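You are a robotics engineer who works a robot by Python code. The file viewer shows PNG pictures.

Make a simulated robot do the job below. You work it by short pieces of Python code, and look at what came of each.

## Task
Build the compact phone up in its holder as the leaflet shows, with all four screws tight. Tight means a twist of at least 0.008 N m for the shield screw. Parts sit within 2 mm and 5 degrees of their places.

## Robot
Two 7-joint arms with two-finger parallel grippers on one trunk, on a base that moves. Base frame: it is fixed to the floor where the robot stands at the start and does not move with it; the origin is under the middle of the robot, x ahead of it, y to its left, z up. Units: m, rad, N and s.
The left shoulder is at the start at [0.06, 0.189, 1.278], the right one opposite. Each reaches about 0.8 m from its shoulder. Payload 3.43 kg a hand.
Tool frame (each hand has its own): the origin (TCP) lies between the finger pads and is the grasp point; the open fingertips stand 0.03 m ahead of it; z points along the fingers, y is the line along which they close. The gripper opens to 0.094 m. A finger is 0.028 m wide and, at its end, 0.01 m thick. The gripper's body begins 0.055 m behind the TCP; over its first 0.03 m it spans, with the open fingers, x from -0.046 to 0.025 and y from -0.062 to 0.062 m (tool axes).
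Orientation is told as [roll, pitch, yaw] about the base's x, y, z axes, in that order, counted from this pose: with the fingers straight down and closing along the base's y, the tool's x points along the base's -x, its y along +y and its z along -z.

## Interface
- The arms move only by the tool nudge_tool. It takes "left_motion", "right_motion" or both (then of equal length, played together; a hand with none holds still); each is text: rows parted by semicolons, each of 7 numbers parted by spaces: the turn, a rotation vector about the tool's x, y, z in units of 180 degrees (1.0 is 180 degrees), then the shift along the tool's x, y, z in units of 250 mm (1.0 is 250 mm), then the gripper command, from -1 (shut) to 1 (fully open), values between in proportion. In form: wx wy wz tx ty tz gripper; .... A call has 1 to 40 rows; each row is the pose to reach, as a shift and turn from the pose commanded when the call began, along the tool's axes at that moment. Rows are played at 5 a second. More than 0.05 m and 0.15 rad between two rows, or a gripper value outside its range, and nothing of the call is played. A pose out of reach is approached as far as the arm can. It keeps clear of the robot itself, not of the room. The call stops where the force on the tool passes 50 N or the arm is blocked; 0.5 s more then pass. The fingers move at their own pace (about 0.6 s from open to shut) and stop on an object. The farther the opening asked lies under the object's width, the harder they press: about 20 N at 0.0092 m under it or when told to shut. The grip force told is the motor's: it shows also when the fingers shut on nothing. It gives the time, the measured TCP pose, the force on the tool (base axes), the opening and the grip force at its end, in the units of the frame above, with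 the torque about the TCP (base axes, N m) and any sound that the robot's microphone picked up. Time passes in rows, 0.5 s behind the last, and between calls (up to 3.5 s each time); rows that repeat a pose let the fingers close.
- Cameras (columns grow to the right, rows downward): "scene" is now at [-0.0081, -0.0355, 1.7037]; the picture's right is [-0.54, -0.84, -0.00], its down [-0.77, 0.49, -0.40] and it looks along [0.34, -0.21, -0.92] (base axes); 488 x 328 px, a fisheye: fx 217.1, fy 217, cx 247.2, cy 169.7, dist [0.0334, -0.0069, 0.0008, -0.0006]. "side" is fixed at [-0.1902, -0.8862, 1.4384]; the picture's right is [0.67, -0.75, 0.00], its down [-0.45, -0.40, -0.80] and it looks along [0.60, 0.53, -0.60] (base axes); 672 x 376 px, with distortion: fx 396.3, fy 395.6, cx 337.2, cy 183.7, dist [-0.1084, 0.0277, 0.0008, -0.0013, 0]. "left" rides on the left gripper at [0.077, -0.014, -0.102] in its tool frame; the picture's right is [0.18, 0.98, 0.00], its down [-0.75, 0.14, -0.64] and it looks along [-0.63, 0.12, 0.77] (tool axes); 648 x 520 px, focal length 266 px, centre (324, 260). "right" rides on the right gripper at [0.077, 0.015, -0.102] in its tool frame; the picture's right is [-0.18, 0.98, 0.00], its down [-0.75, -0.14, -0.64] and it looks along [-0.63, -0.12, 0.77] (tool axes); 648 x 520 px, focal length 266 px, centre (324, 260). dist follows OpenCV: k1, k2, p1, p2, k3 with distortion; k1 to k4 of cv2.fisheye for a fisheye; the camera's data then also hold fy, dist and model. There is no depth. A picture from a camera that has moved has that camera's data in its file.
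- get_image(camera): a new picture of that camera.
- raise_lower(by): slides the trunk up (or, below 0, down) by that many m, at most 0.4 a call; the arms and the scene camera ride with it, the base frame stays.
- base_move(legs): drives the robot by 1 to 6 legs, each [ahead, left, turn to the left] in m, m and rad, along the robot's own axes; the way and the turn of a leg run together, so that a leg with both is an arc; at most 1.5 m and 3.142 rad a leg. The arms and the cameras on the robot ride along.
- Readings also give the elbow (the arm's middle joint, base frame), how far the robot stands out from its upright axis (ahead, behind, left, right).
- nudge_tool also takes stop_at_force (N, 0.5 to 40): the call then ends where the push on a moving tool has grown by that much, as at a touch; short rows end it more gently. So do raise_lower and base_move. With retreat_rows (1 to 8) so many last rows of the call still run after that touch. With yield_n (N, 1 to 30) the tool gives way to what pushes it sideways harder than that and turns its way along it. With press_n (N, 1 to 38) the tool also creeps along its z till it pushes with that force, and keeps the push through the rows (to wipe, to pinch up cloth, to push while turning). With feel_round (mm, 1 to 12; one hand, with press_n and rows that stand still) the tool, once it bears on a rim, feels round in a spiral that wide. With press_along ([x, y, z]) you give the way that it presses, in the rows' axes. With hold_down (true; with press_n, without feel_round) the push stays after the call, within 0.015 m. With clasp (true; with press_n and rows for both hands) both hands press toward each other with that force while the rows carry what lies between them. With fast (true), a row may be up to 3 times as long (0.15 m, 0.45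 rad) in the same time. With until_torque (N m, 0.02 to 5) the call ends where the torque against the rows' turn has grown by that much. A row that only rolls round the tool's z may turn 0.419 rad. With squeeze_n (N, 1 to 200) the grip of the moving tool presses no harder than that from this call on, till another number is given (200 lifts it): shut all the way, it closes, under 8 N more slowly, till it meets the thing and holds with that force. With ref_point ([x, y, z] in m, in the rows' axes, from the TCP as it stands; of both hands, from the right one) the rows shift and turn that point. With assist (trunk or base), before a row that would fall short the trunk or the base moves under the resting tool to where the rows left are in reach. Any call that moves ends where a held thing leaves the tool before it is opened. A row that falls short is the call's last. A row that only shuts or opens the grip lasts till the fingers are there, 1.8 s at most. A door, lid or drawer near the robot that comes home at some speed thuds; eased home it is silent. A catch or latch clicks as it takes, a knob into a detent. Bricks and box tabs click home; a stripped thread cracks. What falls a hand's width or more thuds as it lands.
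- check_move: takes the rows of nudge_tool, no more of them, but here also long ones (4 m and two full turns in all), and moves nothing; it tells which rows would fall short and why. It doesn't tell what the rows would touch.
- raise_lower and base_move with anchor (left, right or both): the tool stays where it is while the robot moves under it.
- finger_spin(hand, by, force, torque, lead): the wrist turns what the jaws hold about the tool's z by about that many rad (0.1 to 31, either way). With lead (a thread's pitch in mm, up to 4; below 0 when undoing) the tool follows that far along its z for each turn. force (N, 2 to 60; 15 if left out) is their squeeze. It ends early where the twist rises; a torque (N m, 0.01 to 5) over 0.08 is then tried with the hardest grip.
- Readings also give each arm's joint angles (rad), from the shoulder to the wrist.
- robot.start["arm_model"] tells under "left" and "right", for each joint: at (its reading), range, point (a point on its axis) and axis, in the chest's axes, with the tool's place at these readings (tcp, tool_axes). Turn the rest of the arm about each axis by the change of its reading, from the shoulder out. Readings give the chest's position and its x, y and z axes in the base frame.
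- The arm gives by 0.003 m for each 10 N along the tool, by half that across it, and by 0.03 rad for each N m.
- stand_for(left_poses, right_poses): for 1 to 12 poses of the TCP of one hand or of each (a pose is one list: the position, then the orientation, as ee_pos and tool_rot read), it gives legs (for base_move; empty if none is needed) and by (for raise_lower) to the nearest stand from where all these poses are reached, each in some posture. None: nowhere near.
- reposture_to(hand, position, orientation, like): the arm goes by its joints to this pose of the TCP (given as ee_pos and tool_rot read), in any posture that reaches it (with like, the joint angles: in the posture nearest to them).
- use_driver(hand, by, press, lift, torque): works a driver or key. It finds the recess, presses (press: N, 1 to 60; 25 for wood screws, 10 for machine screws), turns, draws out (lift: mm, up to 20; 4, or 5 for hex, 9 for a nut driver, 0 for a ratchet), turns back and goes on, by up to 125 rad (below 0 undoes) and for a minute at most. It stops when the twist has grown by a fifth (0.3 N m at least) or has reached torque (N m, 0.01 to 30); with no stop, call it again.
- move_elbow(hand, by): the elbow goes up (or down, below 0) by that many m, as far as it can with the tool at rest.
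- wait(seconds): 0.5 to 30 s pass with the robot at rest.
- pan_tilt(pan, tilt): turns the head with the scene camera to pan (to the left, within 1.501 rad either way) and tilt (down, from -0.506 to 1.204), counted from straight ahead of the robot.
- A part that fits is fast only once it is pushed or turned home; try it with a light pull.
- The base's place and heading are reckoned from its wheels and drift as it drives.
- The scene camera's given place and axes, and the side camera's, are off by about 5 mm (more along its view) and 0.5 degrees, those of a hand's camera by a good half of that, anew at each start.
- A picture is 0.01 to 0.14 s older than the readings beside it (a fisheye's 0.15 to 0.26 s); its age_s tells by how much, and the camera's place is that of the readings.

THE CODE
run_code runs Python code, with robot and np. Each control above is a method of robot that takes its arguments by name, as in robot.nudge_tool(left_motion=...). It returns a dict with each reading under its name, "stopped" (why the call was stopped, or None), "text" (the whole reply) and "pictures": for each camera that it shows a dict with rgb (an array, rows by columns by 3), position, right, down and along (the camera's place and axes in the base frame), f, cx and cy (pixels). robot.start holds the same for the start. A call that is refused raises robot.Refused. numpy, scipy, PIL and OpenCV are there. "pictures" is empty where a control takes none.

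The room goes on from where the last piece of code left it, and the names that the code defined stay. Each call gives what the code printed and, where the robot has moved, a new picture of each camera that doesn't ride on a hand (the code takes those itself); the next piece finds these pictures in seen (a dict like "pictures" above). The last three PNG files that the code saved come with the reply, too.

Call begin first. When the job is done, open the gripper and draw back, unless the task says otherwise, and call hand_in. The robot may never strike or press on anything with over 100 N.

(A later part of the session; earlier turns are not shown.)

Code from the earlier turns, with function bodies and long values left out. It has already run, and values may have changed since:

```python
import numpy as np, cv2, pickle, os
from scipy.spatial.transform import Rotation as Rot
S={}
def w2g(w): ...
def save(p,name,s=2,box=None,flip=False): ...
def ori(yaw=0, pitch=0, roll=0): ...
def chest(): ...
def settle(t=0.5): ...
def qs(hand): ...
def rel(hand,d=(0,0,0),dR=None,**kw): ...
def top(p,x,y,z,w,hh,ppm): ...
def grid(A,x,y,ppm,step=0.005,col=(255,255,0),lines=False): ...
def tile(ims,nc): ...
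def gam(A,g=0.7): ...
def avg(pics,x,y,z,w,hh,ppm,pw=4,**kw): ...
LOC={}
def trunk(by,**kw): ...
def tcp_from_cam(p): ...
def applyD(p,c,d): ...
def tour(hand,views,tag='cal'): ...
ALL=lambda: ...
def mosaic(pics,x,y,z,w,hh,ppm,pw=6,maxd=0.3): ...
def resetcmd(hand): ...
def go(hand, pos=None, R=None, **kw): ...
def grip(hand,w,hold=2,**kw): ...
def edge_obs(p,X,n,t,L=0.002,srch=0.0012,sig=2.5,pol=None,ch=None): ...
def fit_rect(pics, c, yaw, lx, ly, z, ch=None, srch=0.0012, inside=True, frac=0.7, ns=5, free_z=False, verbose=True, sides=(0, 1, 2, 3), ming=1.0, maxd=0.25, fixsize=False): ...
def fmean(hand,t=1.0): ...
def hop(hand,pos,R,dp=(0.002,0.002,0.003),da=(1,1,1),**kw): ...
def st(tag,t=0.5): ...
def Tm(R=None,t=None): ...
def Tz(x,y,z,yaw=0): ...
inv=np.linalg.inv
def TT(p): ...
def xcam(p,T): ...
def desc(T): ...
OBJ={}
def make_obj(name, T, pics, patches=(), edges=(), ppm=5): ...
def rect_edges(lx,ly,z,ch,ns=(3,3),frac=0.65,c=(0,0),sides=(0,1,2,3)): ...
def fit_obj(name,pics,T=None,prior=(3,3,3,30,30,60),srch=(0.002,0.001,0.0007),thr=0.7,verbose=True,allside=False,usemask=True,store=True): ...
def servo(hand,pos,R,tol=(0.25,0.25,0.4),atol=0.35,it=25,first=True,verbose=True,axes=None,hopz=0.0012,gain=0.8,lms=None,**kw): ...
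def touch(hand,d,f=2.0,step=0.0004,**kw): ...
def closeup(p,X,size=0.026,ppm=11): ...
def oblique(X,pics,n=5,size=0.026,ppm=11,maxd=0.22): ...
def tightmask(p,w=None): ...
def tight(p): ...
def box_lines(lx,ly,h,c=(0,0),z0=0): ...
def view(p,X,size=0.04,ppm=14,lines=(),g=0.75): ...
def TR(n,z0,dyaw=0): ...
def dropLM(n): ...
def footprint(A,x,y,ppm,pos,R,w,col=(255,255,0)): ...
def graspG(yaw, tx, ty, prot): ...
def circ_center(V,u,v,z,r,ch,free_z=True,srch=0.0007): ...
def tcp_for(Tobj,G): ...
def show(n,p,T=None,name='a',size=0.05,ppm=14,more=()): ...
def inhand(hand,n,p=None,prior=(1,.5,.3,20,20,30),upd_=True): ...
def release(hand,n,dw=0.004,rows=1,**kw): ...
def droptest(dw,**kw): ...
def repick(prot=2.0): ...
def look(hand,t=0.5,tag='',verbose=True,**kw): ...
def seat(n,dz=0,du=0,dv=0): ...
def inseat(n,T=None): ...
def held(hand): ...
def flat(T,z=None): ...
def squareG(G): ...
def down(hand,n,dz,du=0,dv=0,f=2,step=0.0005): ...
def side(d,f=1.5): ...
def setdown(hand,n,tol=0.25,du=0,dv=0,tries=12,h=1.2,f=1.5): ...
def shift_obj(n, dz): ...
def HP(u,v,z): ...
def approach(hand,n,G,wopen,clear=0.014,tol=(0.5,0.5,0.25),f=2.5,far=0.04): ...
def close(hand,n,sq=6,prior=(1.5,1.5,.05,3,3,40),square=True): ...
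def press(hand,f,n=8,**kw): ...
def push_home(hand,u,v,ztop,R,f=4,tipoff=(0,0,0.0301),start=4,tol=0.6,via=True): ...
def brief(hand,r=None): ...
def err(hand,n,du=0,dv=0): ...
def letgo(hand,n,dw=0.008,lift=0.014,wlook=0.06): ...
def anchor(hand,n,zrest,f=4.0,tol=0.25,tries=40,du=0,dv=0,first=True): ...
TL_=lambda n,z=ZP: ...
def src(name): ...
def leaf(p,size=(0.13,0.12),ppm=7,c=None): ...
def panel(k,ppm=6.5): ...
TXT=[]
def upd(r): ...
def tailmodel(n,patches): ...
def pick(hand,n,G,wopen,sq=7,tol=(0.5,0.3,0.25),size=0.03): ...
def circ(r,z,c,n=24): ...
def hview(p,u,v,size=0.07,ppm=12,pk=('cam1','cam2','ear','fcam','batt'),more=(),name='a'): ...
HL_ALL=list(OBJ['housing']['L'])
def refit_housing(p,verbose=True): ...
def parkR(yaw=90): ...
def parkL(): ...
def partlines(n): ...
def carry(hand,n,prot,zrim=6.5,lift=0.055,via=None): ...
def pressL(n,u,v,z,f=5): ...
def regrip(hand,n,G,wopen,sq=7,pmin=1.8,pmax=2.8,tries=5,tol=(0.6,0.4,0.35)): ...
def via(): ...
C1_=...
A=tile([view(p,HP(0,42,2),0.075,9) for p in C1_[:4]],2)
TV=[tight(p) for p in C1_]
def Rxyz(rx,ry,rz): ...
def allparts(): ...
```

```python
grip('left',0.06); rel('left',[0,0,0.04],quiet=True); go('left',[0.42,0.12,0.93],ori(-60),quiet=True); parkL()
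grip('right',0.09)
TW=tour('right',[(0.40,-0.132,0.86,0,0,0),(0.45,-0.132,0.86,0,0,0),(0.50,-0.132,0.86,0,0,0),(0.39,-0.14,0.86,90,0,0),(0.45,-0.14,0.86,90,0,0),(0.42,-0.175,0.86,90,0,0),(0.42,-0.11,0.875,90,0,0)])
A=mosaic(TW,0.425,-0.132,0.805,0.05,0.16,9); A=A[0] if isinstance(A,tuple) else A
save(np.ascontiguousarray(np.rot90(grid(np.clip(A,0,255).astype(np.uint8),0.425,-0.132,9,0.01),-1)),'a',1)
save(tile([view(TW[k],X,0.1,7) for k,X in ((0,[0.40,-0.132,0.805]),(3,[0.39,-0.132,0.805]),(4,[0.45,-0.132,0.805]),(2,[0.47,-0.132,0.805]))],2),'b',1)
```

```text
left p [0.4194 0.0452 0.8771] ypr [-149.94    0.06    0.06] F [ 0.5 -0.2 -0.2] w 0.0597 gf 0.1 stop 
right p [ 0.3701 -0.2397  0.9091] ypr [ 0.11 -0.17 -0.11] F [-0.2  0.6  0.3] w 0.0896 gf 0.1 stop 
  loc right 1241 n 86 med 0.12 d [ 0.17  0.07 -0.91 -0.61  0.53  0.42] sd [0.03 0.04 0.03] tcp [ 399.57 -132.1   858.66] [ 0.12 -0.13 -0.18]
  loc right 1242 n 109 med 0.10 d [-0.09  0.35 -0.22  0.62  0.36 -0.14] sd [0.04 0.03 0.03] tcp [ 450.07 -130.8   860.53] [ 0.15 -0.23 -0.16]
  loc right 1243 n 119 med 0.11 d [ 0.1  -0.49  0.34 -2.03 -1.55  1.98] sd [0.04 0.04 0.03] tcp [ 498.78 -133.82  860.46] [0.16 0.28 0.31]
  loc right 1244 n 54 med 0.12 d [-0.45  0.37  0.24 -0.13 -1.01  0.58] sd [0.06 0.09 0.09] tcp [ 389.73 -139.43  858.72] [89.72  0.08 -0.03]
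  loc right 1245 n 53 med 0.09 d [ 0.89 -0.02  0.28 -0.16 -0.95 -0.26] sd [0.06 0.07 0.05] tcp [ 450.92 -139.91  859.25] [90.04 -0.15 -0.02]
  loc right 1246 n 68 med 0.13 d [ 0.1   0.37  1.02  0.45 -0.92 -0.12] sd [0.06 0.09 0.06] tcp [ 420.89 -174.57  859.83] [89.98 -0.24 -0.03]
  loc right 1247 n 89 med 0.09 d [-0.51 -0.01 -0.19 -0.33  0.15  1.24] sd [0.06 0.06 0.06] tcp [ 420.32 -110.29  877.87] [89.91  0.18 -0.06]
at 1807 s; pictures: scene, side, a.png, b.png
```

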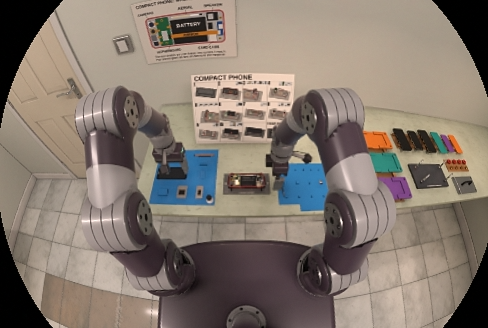

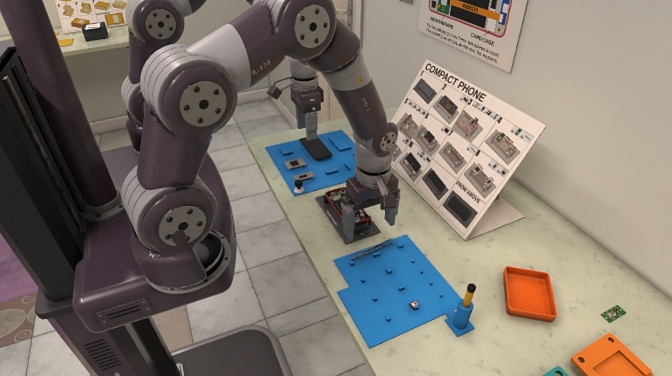

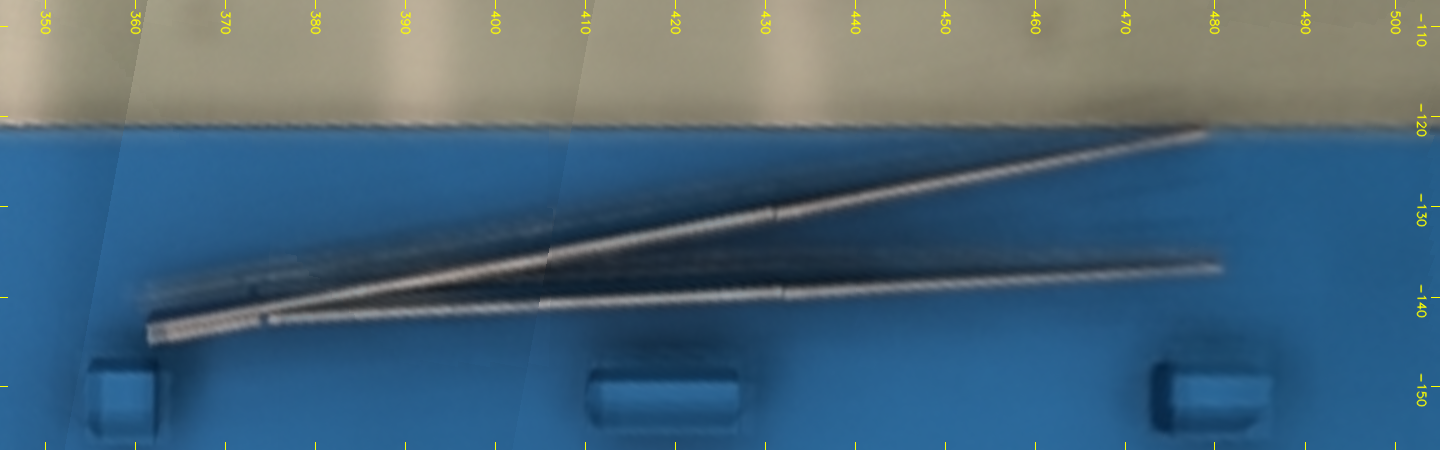

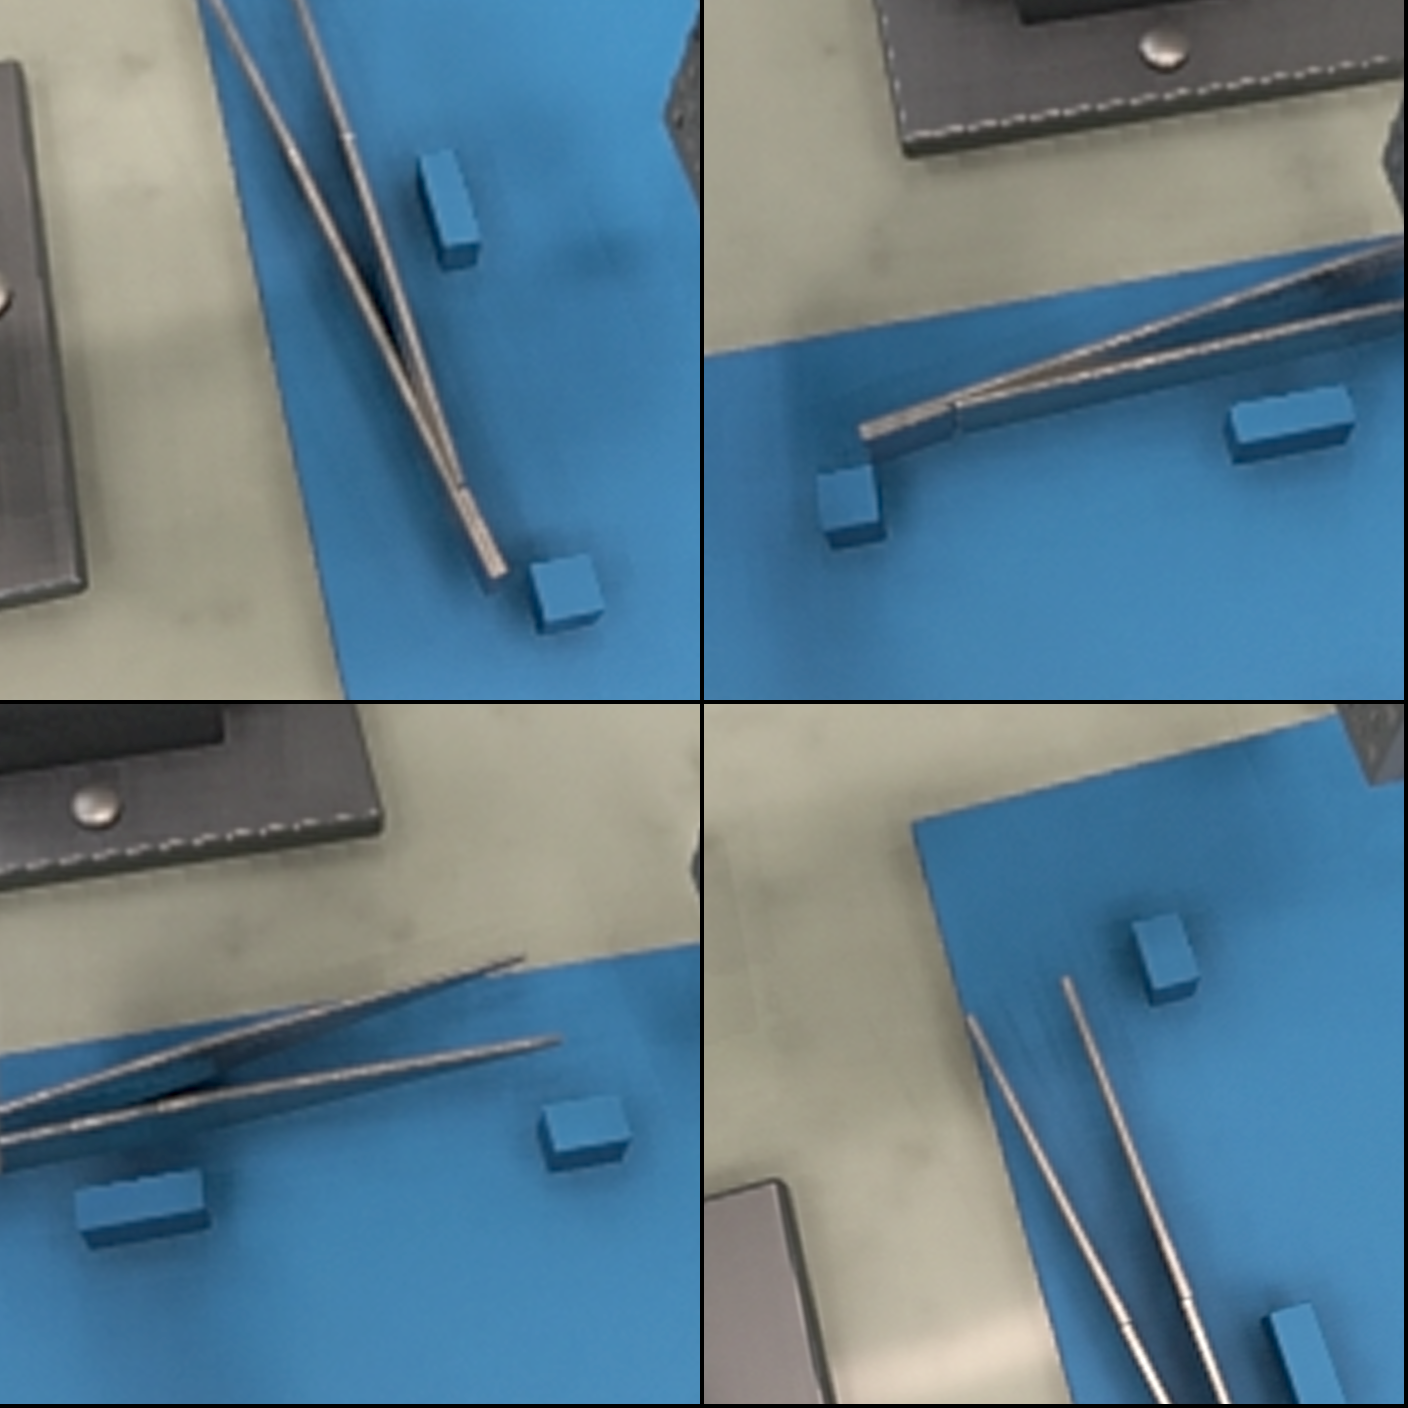

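```python
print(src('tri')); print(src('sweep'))
def avg8(pics,x,y,z,w,hh,ppm,**kw):
    A=avg(pics,x,y,z,w,hh,ppm,**kw); A=A[0] if isinstance(A,tuple) else A
    return grid(np.clip(A,0,255).astype(np.uint8),x,y,ppm,0.002)
ims=[]
for (x,y,zs) in ((0.368,-0.142,(0.807,0.809,0.811,0.813)),(0.431,-0.135,(0.807,0.809,0.811,0.813)),(0.476,-0.130,(0.804,0.806,0.807,0.809))):
    for z in zs: ims.append(avg8(TW,x,y+(0.0),z,0.026,0.018,14,pw=0))
save(tile(ims,4),'a',1)
```

```text
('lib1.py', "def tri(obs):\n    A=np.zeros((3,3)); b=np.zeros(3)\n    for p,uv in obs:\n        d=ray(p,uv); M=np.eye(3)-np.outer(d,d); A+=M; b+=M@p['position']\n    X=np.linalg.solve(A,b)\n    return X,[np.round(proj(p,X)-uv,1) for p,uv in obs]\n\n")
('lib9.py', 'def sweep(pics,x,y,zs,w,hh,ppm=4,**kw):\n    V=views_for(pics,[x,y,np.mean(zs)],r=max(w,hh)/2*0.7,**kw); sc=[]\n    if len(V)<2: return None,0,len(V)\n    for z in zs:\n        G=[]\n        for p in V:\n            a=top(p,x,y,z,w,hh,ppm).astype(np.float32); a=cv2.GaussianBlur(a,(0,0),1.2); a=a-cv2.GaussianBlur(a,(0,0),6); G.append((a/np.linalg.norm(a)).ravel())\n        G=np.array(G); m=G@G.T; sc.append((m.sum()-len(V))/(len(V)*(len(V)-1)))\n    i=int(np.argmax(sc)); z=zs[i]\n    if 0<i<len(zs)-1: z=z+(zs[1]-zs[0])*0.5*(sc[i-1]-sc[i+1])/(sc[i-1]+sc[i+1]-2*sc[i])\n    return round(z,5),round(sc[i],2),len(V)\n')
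at 1807 s; pictures: a.png
```

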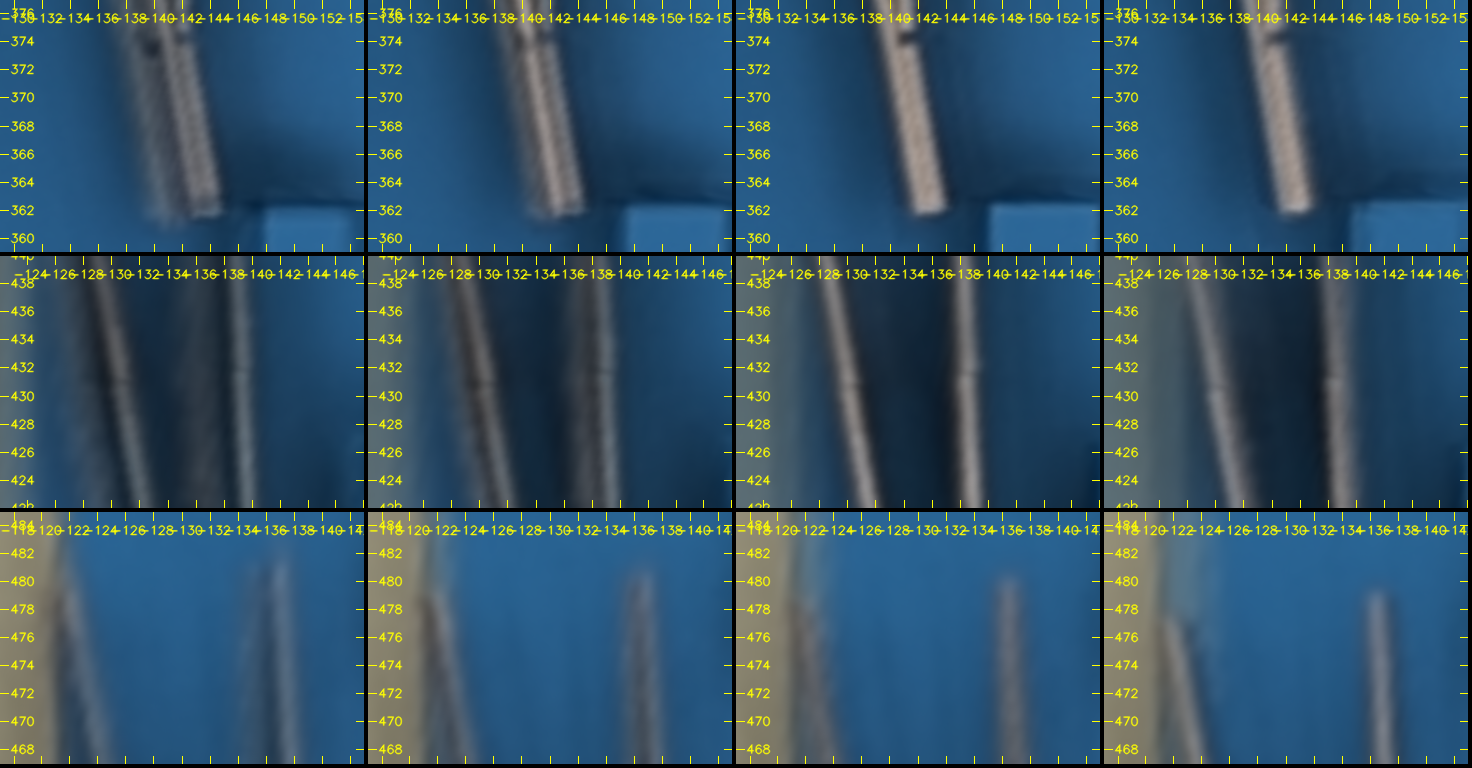

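```python
go('right',[0.393,-0.1386,0.90],ori(60),quiet=True); go('right',[0.393,-0.1386,0.87],ori(6.4),grip=w2g(0.014),quiet=True)
p=servo('right',[0.393,-0.1386,0.848],ori(6.4),tol=(0.7,0.5,1))
go('right',[0.393,-0.1386,0.8345],ori(6.4),step=0.0012,stop_at_force=2,quiet=True)
p=servo('right',[0.393,-0.1386,0.8343],ori(6.4),tol=(0.6,0.3,0.4),first=False)
ims=[gam(top(p,0.43,-0.132,0.809,0.04,0.12,7),0.75)]
for w in (0.0065,):
    grip('right',w,hold=5,squeeze_n=7); p=look('right',verbose=False); print(w,[l for l in TXT[-1][1].split('\n') if 'right_gripper' in l])
    ims.append(gam(top(p,0.43,-0.132,0.809,0.04,0.12,7),0.75))
save(tile(ims,4),'a',1); save(p,'b',1.5,flip=True)
```

```text
servo right it 5 ok err mm [-0.04  0.08 -0.3 ] deg [-0.06  0.04 -0.06] sd [0.03 0.06 0.04] id 1253 F [ 0.1 -0.9  0.1]
  servo right it 8 ok err mm [-0.53  0.12  0.02] deg [-0.06  0.05 -0.07] sd [0.03 0.05 0.04] id 1262 F [-0.   0.8  0.2]
right p [ 0.3922 -0.1397  0.8337] ypr [ 6.36 -0.06 -0.11] F [ 0.2 -0.4  0.2] w 0.0067 gf 0.0 stop 
0.0065 ['right_gripper_width: 0.0067', 'right_gripper_force: 0.2']
at 1828 s; pictures: scene, side, a.png, b.png
```

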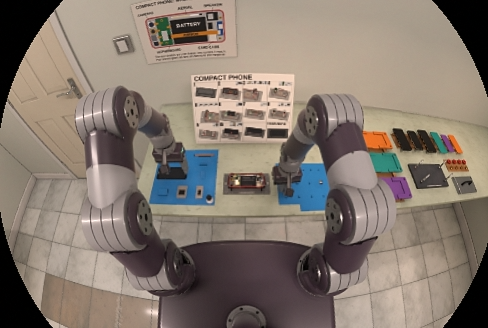

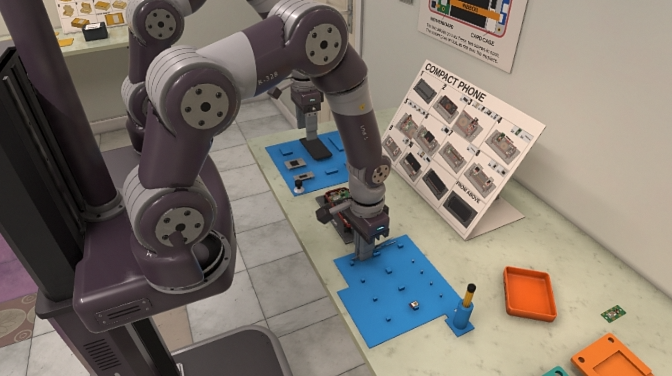

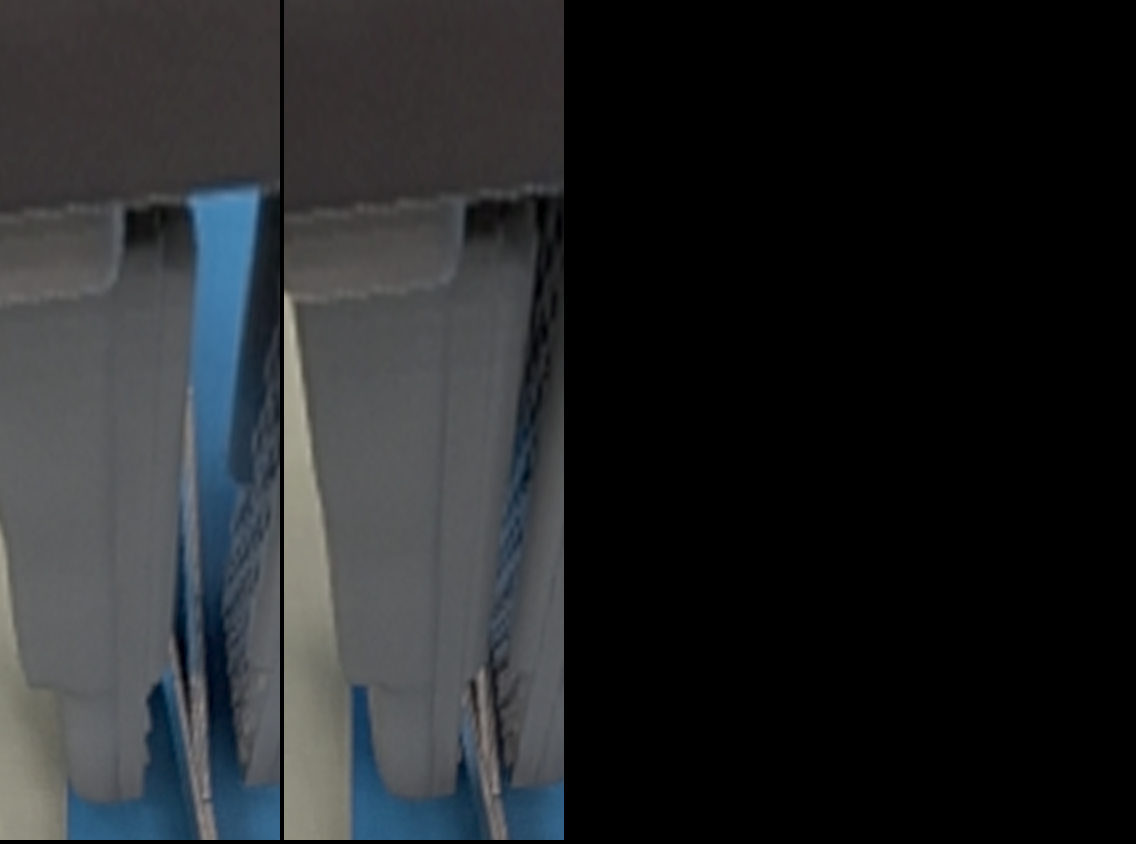

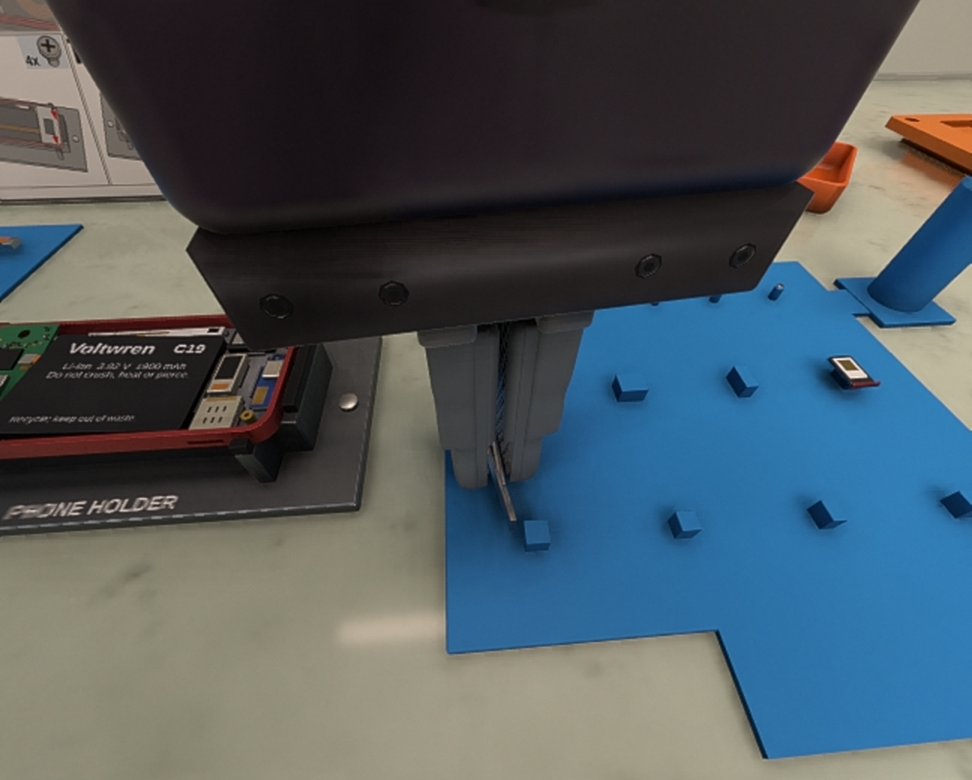

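```python
go('left',[0.49,0.10,0.92],ori(0),grip=w2g(0.02),quiet=True); go('left',[0.50,0.005,0.885],ori(0),quiet=True)
ims=[]
def twshot(tag):
    p=look('left',0.5,verbose=False); A=gam(top(p,0.455,-0.130,0.808,0.03,0.065,9),0.75).copy()
    t='%s w%.1f f%.1f'%(tag,S['right_gripper_width']*1e3,S['right_gripper_force']); print(t)
    A=grid(A,0.455,-0.130,9,0.005); cv2.putText(A,t,(30,570),0,0.55,(255,255,0),1,cv2.LINE_AA); ims.append(A); return p
p=twshot('6.5')
for w in (0.0055,0.0045,0.003):
    grip('right',0.012,hold=3); grip('right',w,hold=5); p=twshot('%.1f'%(w*1e3))
save(tile(ims,4),'a',1)
```

```text
6.5 w6.7 f0.0
right p [ 0.3926 -0.1394  0.8337] ypr [ 6.36 -0.17 -0.  ] F [0.2 0.6 0.3] w 0.0117 gf 0.0 stop 
right p [ 0.392  -0.1404  0.8346] ypr [ 6.42 -0.4   0.  ] F [-0.1 -0.1 -1.5] w 0.0057 gf 0.1 stop 
5.5 w5.7 f0.3
right p [ 0.3936 -0.139   0.8342] ypr [ 6.3  -0.29  0.11] F [ 0.1  0.2 -0.2] w 0.0115 gf 0.1 stop 
  >> heard: click, click
right p [ 0.3934 -0.1395  0.8339] ypr [6.3  0.17 0.23] F [-0.5  0.8  0.1] w 0.0041 gf 1.7 stop 
4.5 w4.1 f1.3
right p [ 0.3929 -0.1399  0.8332] ypr [6.3  0.06 0.23] F [-0.2  0.8  0.3] w 0.012 gf 0.2 stop 
  >> heard: click, click, click
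right p [ 0.3925 -0.1399  0.8346] ypr [ 6.3  -0.4   0.17] F [ 0.3 -0.5 -1.1] w 0.0038 gf 1.0 stop 
3.0 w3.8 f1.7
at 1843 s; pictures: scene, side, a.png
```

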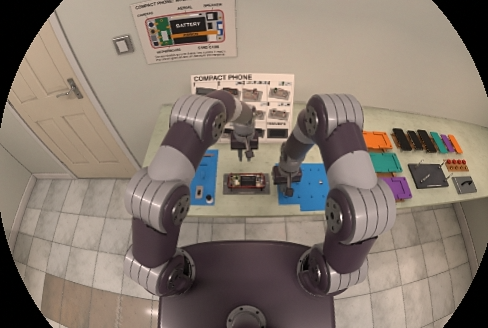

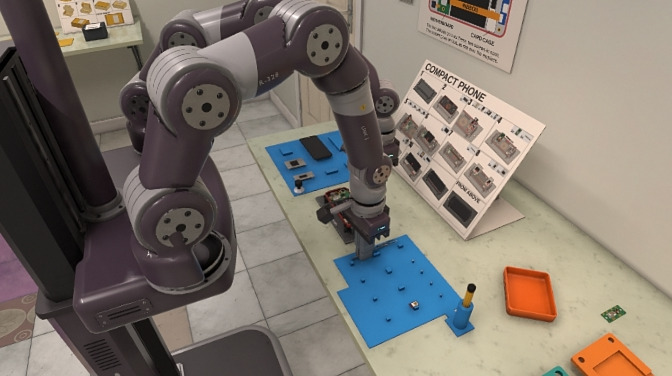

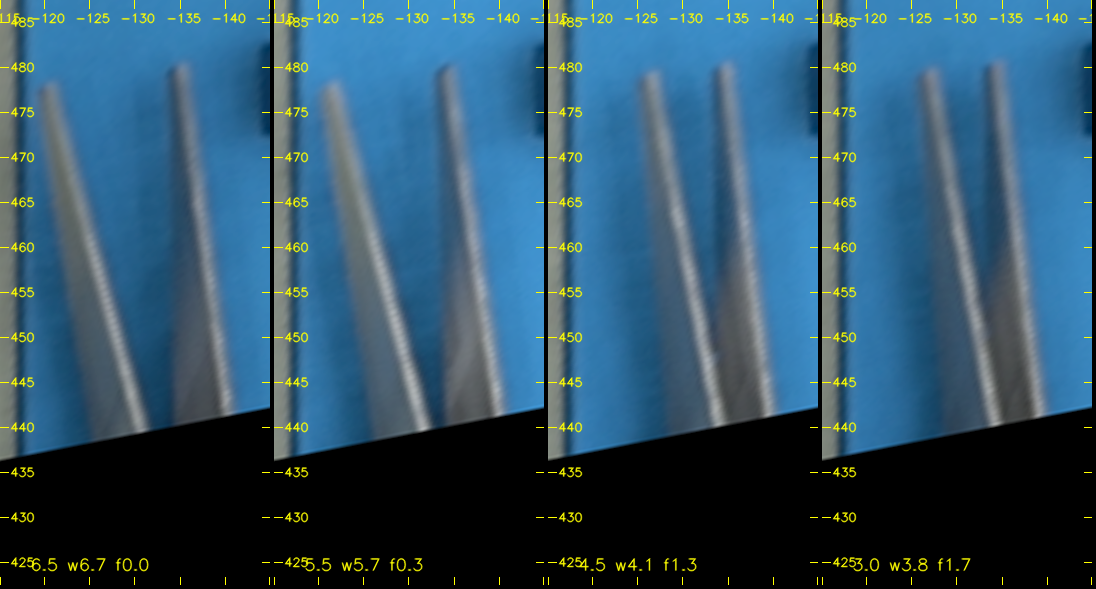

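```python
ims=[]
grip('right',0.012,hold=3)
for sq in (1.2,200,1.2,1.0,2.0):
    grip('right',0,hold=8,squeeze_n=sq); p=twshot('sq%.1f'%sq)
save(tile(ims,5),'a',1)
```

```text
right p [ 0.3923 -0.1403  0.8348] ypr [ 6.3  -0.4   0.17] F [ 0.8 -0.5  0.4] w 0.0116 gf 0.0 stop 
  >> heard: click
right p [ 0.3924 -0.1401  0.8341] ypr [ 6.36 -0.    0.29] F [0.3 0.1 0.4] w 0.0022 gf 3.1 stop 
sq1.2 w2.2 f2.0
right p [ 0.3927 -0.1404  0.8347] ypr [ 6.36 -0.11  0.29] F [-0.2  0.4  0.3] w 0.0012 gf 19.9 stop 
sq200.0 w1.2 f19.6
right p [ 0.3924 -0.1408  0.8345] ypr [ 6.36 -0.34  0.4 ] F [-0.1  0.9  1.3] w 0.002 gf 1.9 stop 
sq1.2 w2.0 f3.2
right p [ 0.3932 -0.1402  0.8346] ypr [ 6.36 -0.4  -0.06] F [ 0.1  0.  -0.6] w 0.0022 gf 2.6 stop 
sq1.0 w2.2 f2.4
right p [ 0.3932 -0.1402  0.8346] ypr [ 6.36 -0.4  -0.06] F [-0.1 -0.6  0.1] w 0.0022 gf 1.5 stop 
sq2.0 w2.2 f2.6
at 1856 s; pictures: scene, side, a.png
```

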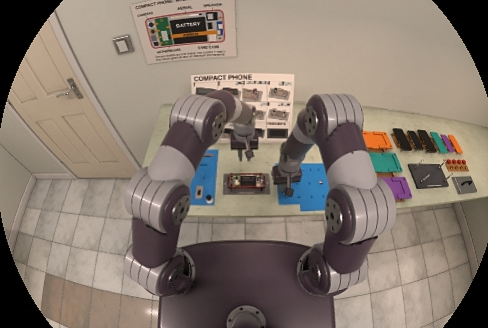

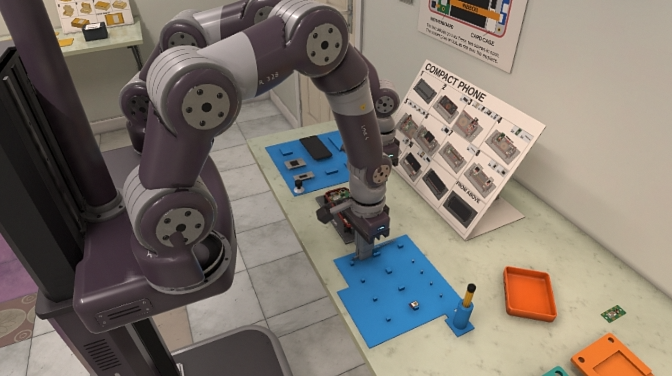

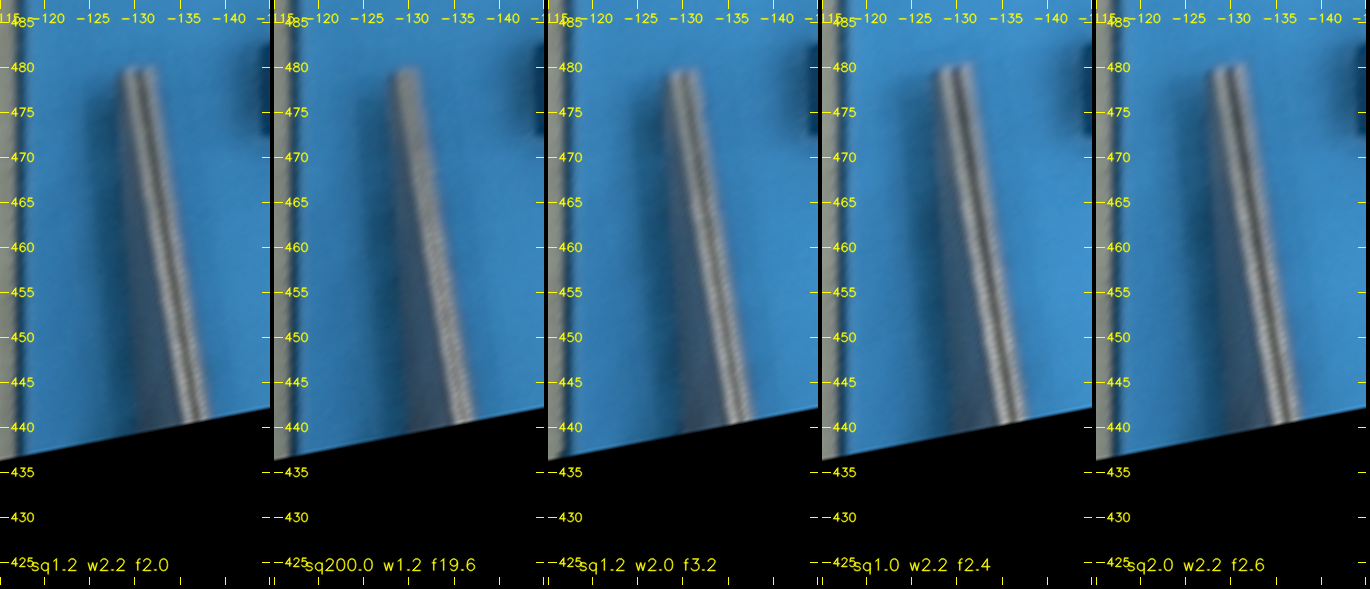

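```python
ims=[]
grip('right',0,hold=4,squeeze_n=200); p0=twshot('down')
rel('right',[0,0,0.003],step=0.001,quiet=True); p1=twshot('up3'); pr=look('right',0,verbose=False); rims=[view(pr,[0.372,-0.141,0.81],0.03,12)]; print(pr['tcpv'][0])
for w in (0.0042,0,0.0042):
    grip('right',w,hold=5); p=twshot('%.1f'%(w*1e3)); pr=look('right',0,verbose=False); print(pr['tcpv'][0]); rims.append(view(pr,[0.372,-0.141,0.81],0.03,12))
save(tile(ims,5),'a',1); save(tile(rims,4),'b',1)
```

```text
right p [ 0.393  -0.1406  0.8346] ypr [ 6.36 -0.4  -0.06] F [-0.   0.3 -0.7] w 0.0012 gf 20.7 stop 
down w1.2 f19.8
up3 w1.2 f20.2
[ 0.3936 -0.1393  0.8366]
right p [ 0.3924 -0.1404  0.8377] ypr [ 6.3  -0.   -0.17] F [-0.   0.1 -0.6] w 0.0044 gf 0.5 stop 
4.2 w4.4 f1.4
[ 0.3932 -0.1396  0.8367]
  >> heard: click
right p [ 0.3932 -0.1402  0.8365] ypr [ 6.3  -0.06 -0.17] F [0.8 0.4 2.2] w 0.0011 gf 19.9 stop 
0.0 w1.1 f19.9
[ 0.3931 -0.1399  0.8363]
right p [ 0.3945 -0.1402  0.8365] ypr [ 6.3  -0.11  0.06] F [ 0.6 -0.2 -0.4] w 0.0049 gf 1.2 stop 
4.2 w4.9 f0.4
[ 0.3937 -0.1397  0.8364]
at 1865 s; pictures: scene, side, a.png, b.png
```

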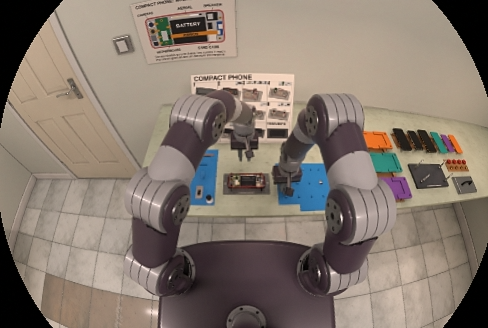

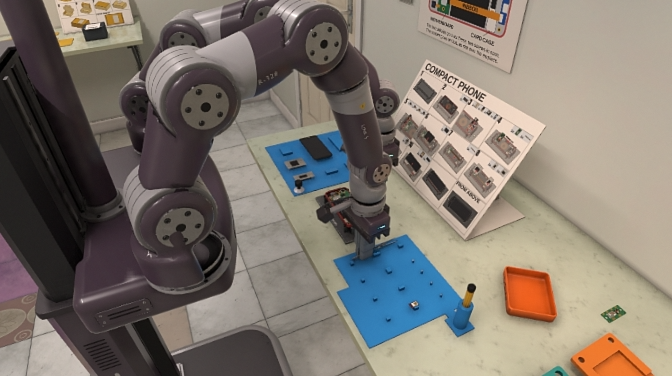

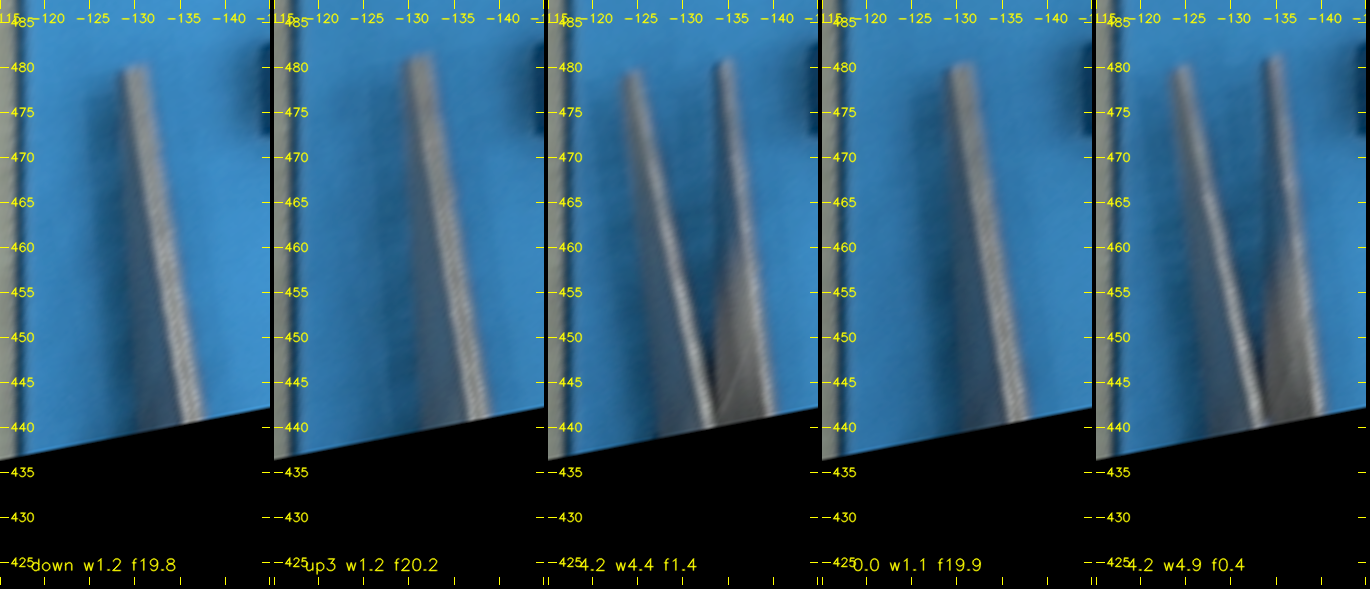

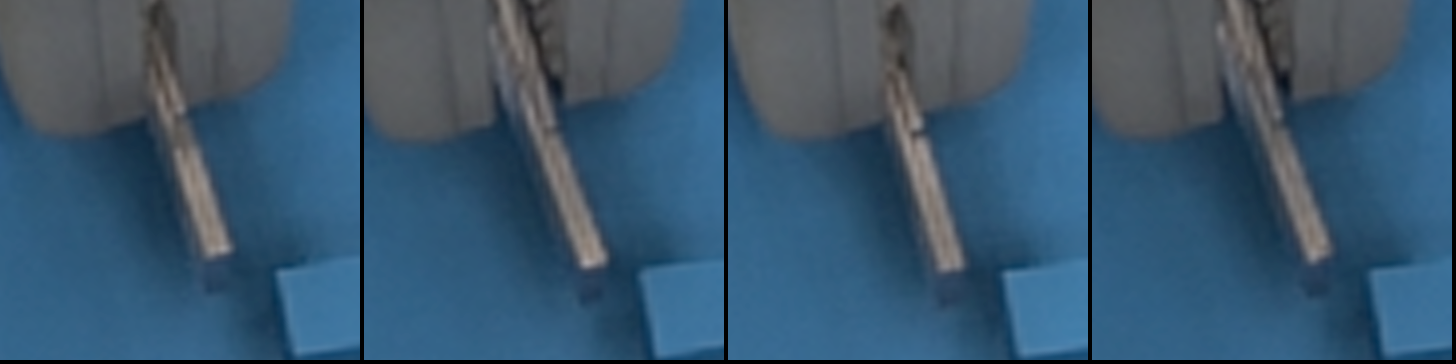

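```python
ims=[]; rims=[]
def both(tag):
    p=twshot(tag); pr=look('right',0,verbose=False); print('   ',np.round(pr['tcpv'][0]*1e3,1)); rims.append(view(pr,[0.372,-0.141,0.81],0.03,12)); return p
grip('right',0.012,hold=3)
servo('right',[0.3945,-0.1389,0.8340],ori(6.4),tol=(0.6,0.4,0.35),first=False)
grip('right',0.0040,hold=5); both('half')
rel('right',[0,0,0.005],step=0.001,quiet=True); both('up5')
settle(5); both('wait5')
rel('right',[0,0,0.005],step=0.001,quiet=True); both('up10')
save(tile(ims,5),'a',1); save(tile(rims,4),'b',1)
```

```text
right p [ 0.3944 -0.1405  0.8366] ypr [ 6.3  -0.11  0.06] F [ 0.3 -0.2  1. ] w 0.0119 gf 0.1 stop 
  servo right it 2 ok err mm [ 0.12 -0.02  0.33] deg [-0.03  0.33 -0.02] sd [0.03 0.05 0.04] id 1284 F [ 0.7 -0.3 -0.6]
right p [ 0.3947 -0.1397  0.8343] ypr [ 6.3  -0.17  0.06] F [-0.8  0.9 -0.1] w 0.004 gf 1.4 stop 
half w4.0 f1.3
    [ 394.6 -139.2  834.1]
up5 w4.0 f1.4
    [ 393.7 -138.6  837.8]
wait5 w4.0 f1.0
    [ 393.7 -138.6  837.8]
up10 w4.0 f1.3
    [ 394.2 -138.8  843.2]
at 1880 s; pictures: scene, side, a.png, b.png
```

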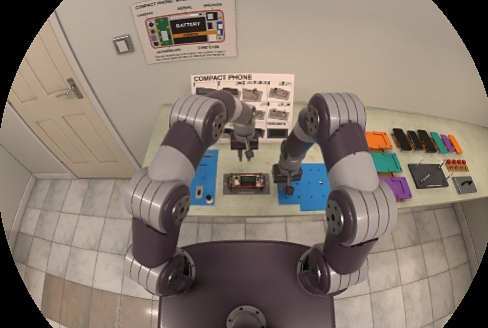

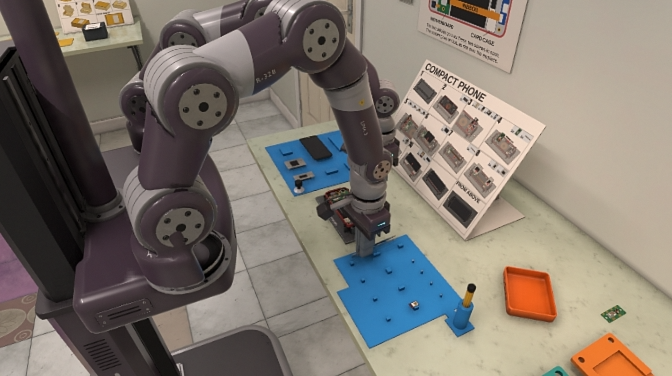

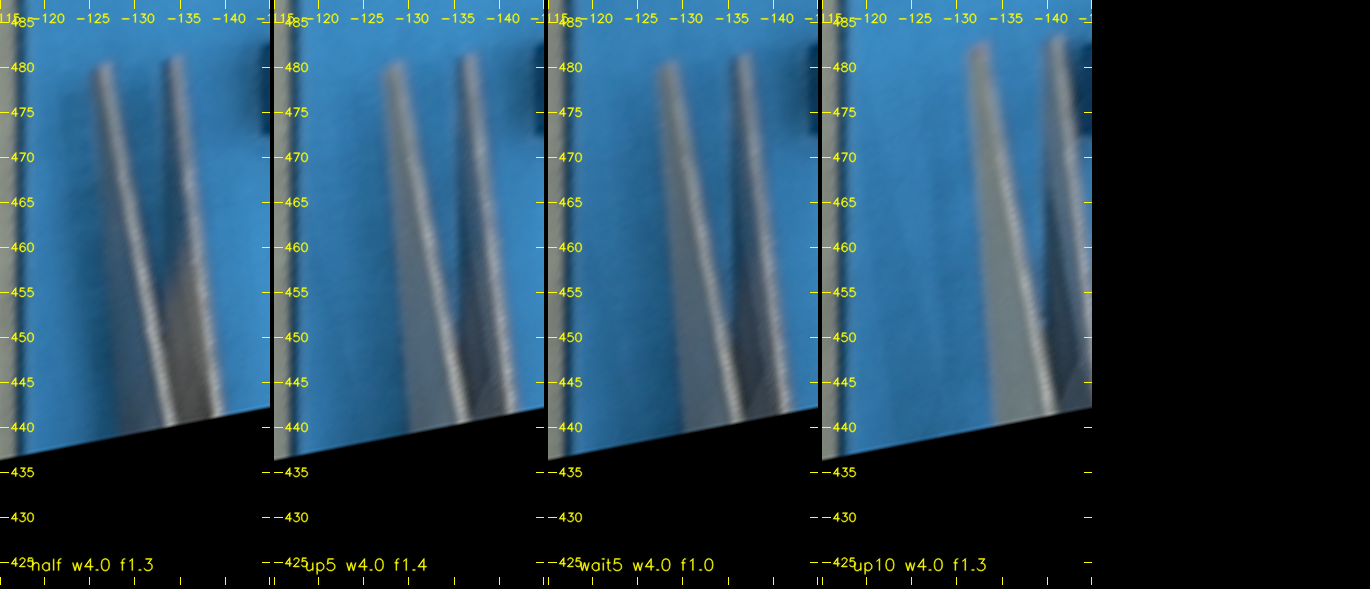

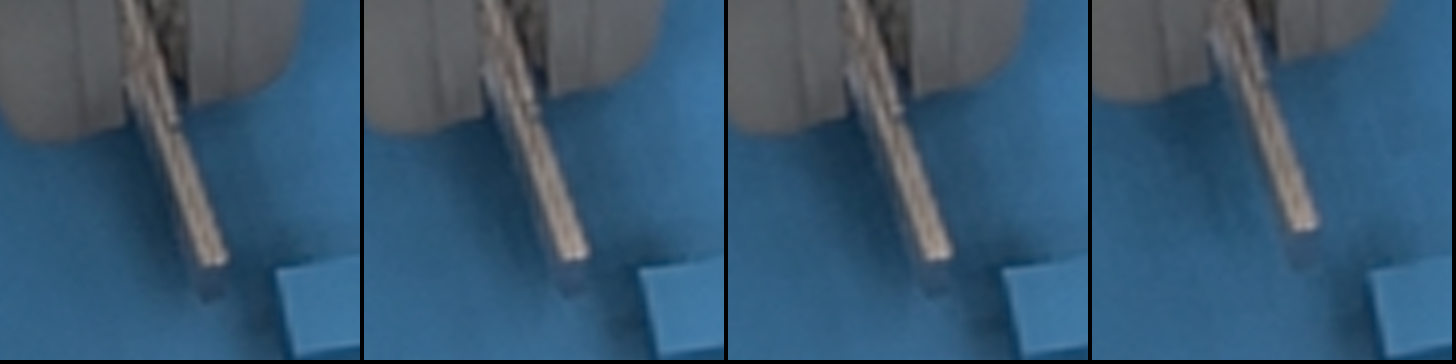

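```python
go('right',[0.3945,-0.1389,0.8345],ori(6.4),step=0.001,stop_at_force=2,quiet=True,ok=True)
grip('right',0.012,hold=3); rel('right',[0,0,0.04],step=0.004,quiet=True); go('right',[0.39,-0.22,0.91],ori(0),quiet=True)
Rx=lambda a:Rot.from_euler('x',a,degrees=True).as_matrix()
Ry=lambda a:Rot.from_euler('y',a,degrees=True).as_matrix()
Rz=lambda a:Rot.from_euler('z',a,degrees=True).as_matrix()
RP=Rx(10)@ori(90); EDGE=np.array([0.014,0.0351,0.0301])
def at(X,R,off): return np.asarray(X)-R@off
go('left',[0.47,0.05,0.92],ori(45),grip=w2g(0.06),quiet=True)
go('left',at(HP(18,52,40),RP,EDGE),RP,quiet=True)
p=servo('left',at(HP(18,51.5,14),RP,EDGE),RP,tol=(0.6,0.6,0.8))
def bstate(p,v=True):
    refit_housing(p,False); fit_obj('board',tight(p),prior=(1.5,1.5,.5,20,20,60),thr=0.6,verbose=False)
    Tb=inv(OBJ['housing']['T'])@OBJ['board']['T']; e=(Tb@[0.0175,0.011,0.00085,1])[:3]*1e3; hole=(Tb@[0.0215,0,0,1])[:3]*1e3
    print('  board',inseat('board'),'| edge at plug',np.round(e,2),'far hole',np.round(hole,2),'n',OBJ['board']['n'],'res %.1f'%OBJ['board']['res']); return e
bstate(p); print(qs('left'))
save(view(p,HP(5,40,5),0.07,12,allparts()),'a',1)
```

```text
right p [ 0.3939 -0.1388  0.8357] ypr [ 6.36 -0.    0.  ] F [ 0.1 -0.4 -0.2] w 0.012 gf 0.1 stop 
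  servo left it 5 ok err mm [0.17 0.16 0.29] deg [-0.02  0.09 -0.2 ] sd [0.04 0.04 0.04] id 1298 F [0.2 0.4 0.4]
  board xyz [-0.74  0.57  2.77] rx 0.32 ry -10.06 yaw 0.18 | edge at plug [16.19 48.07  6.72] far hole [20.33 37.09  6.52] n 29 res 0.5
[-0.382  0.632  0.487  1.367 -0.243  0.735  2.138]
at 1896 s; pictures: scene, side, a.png
```

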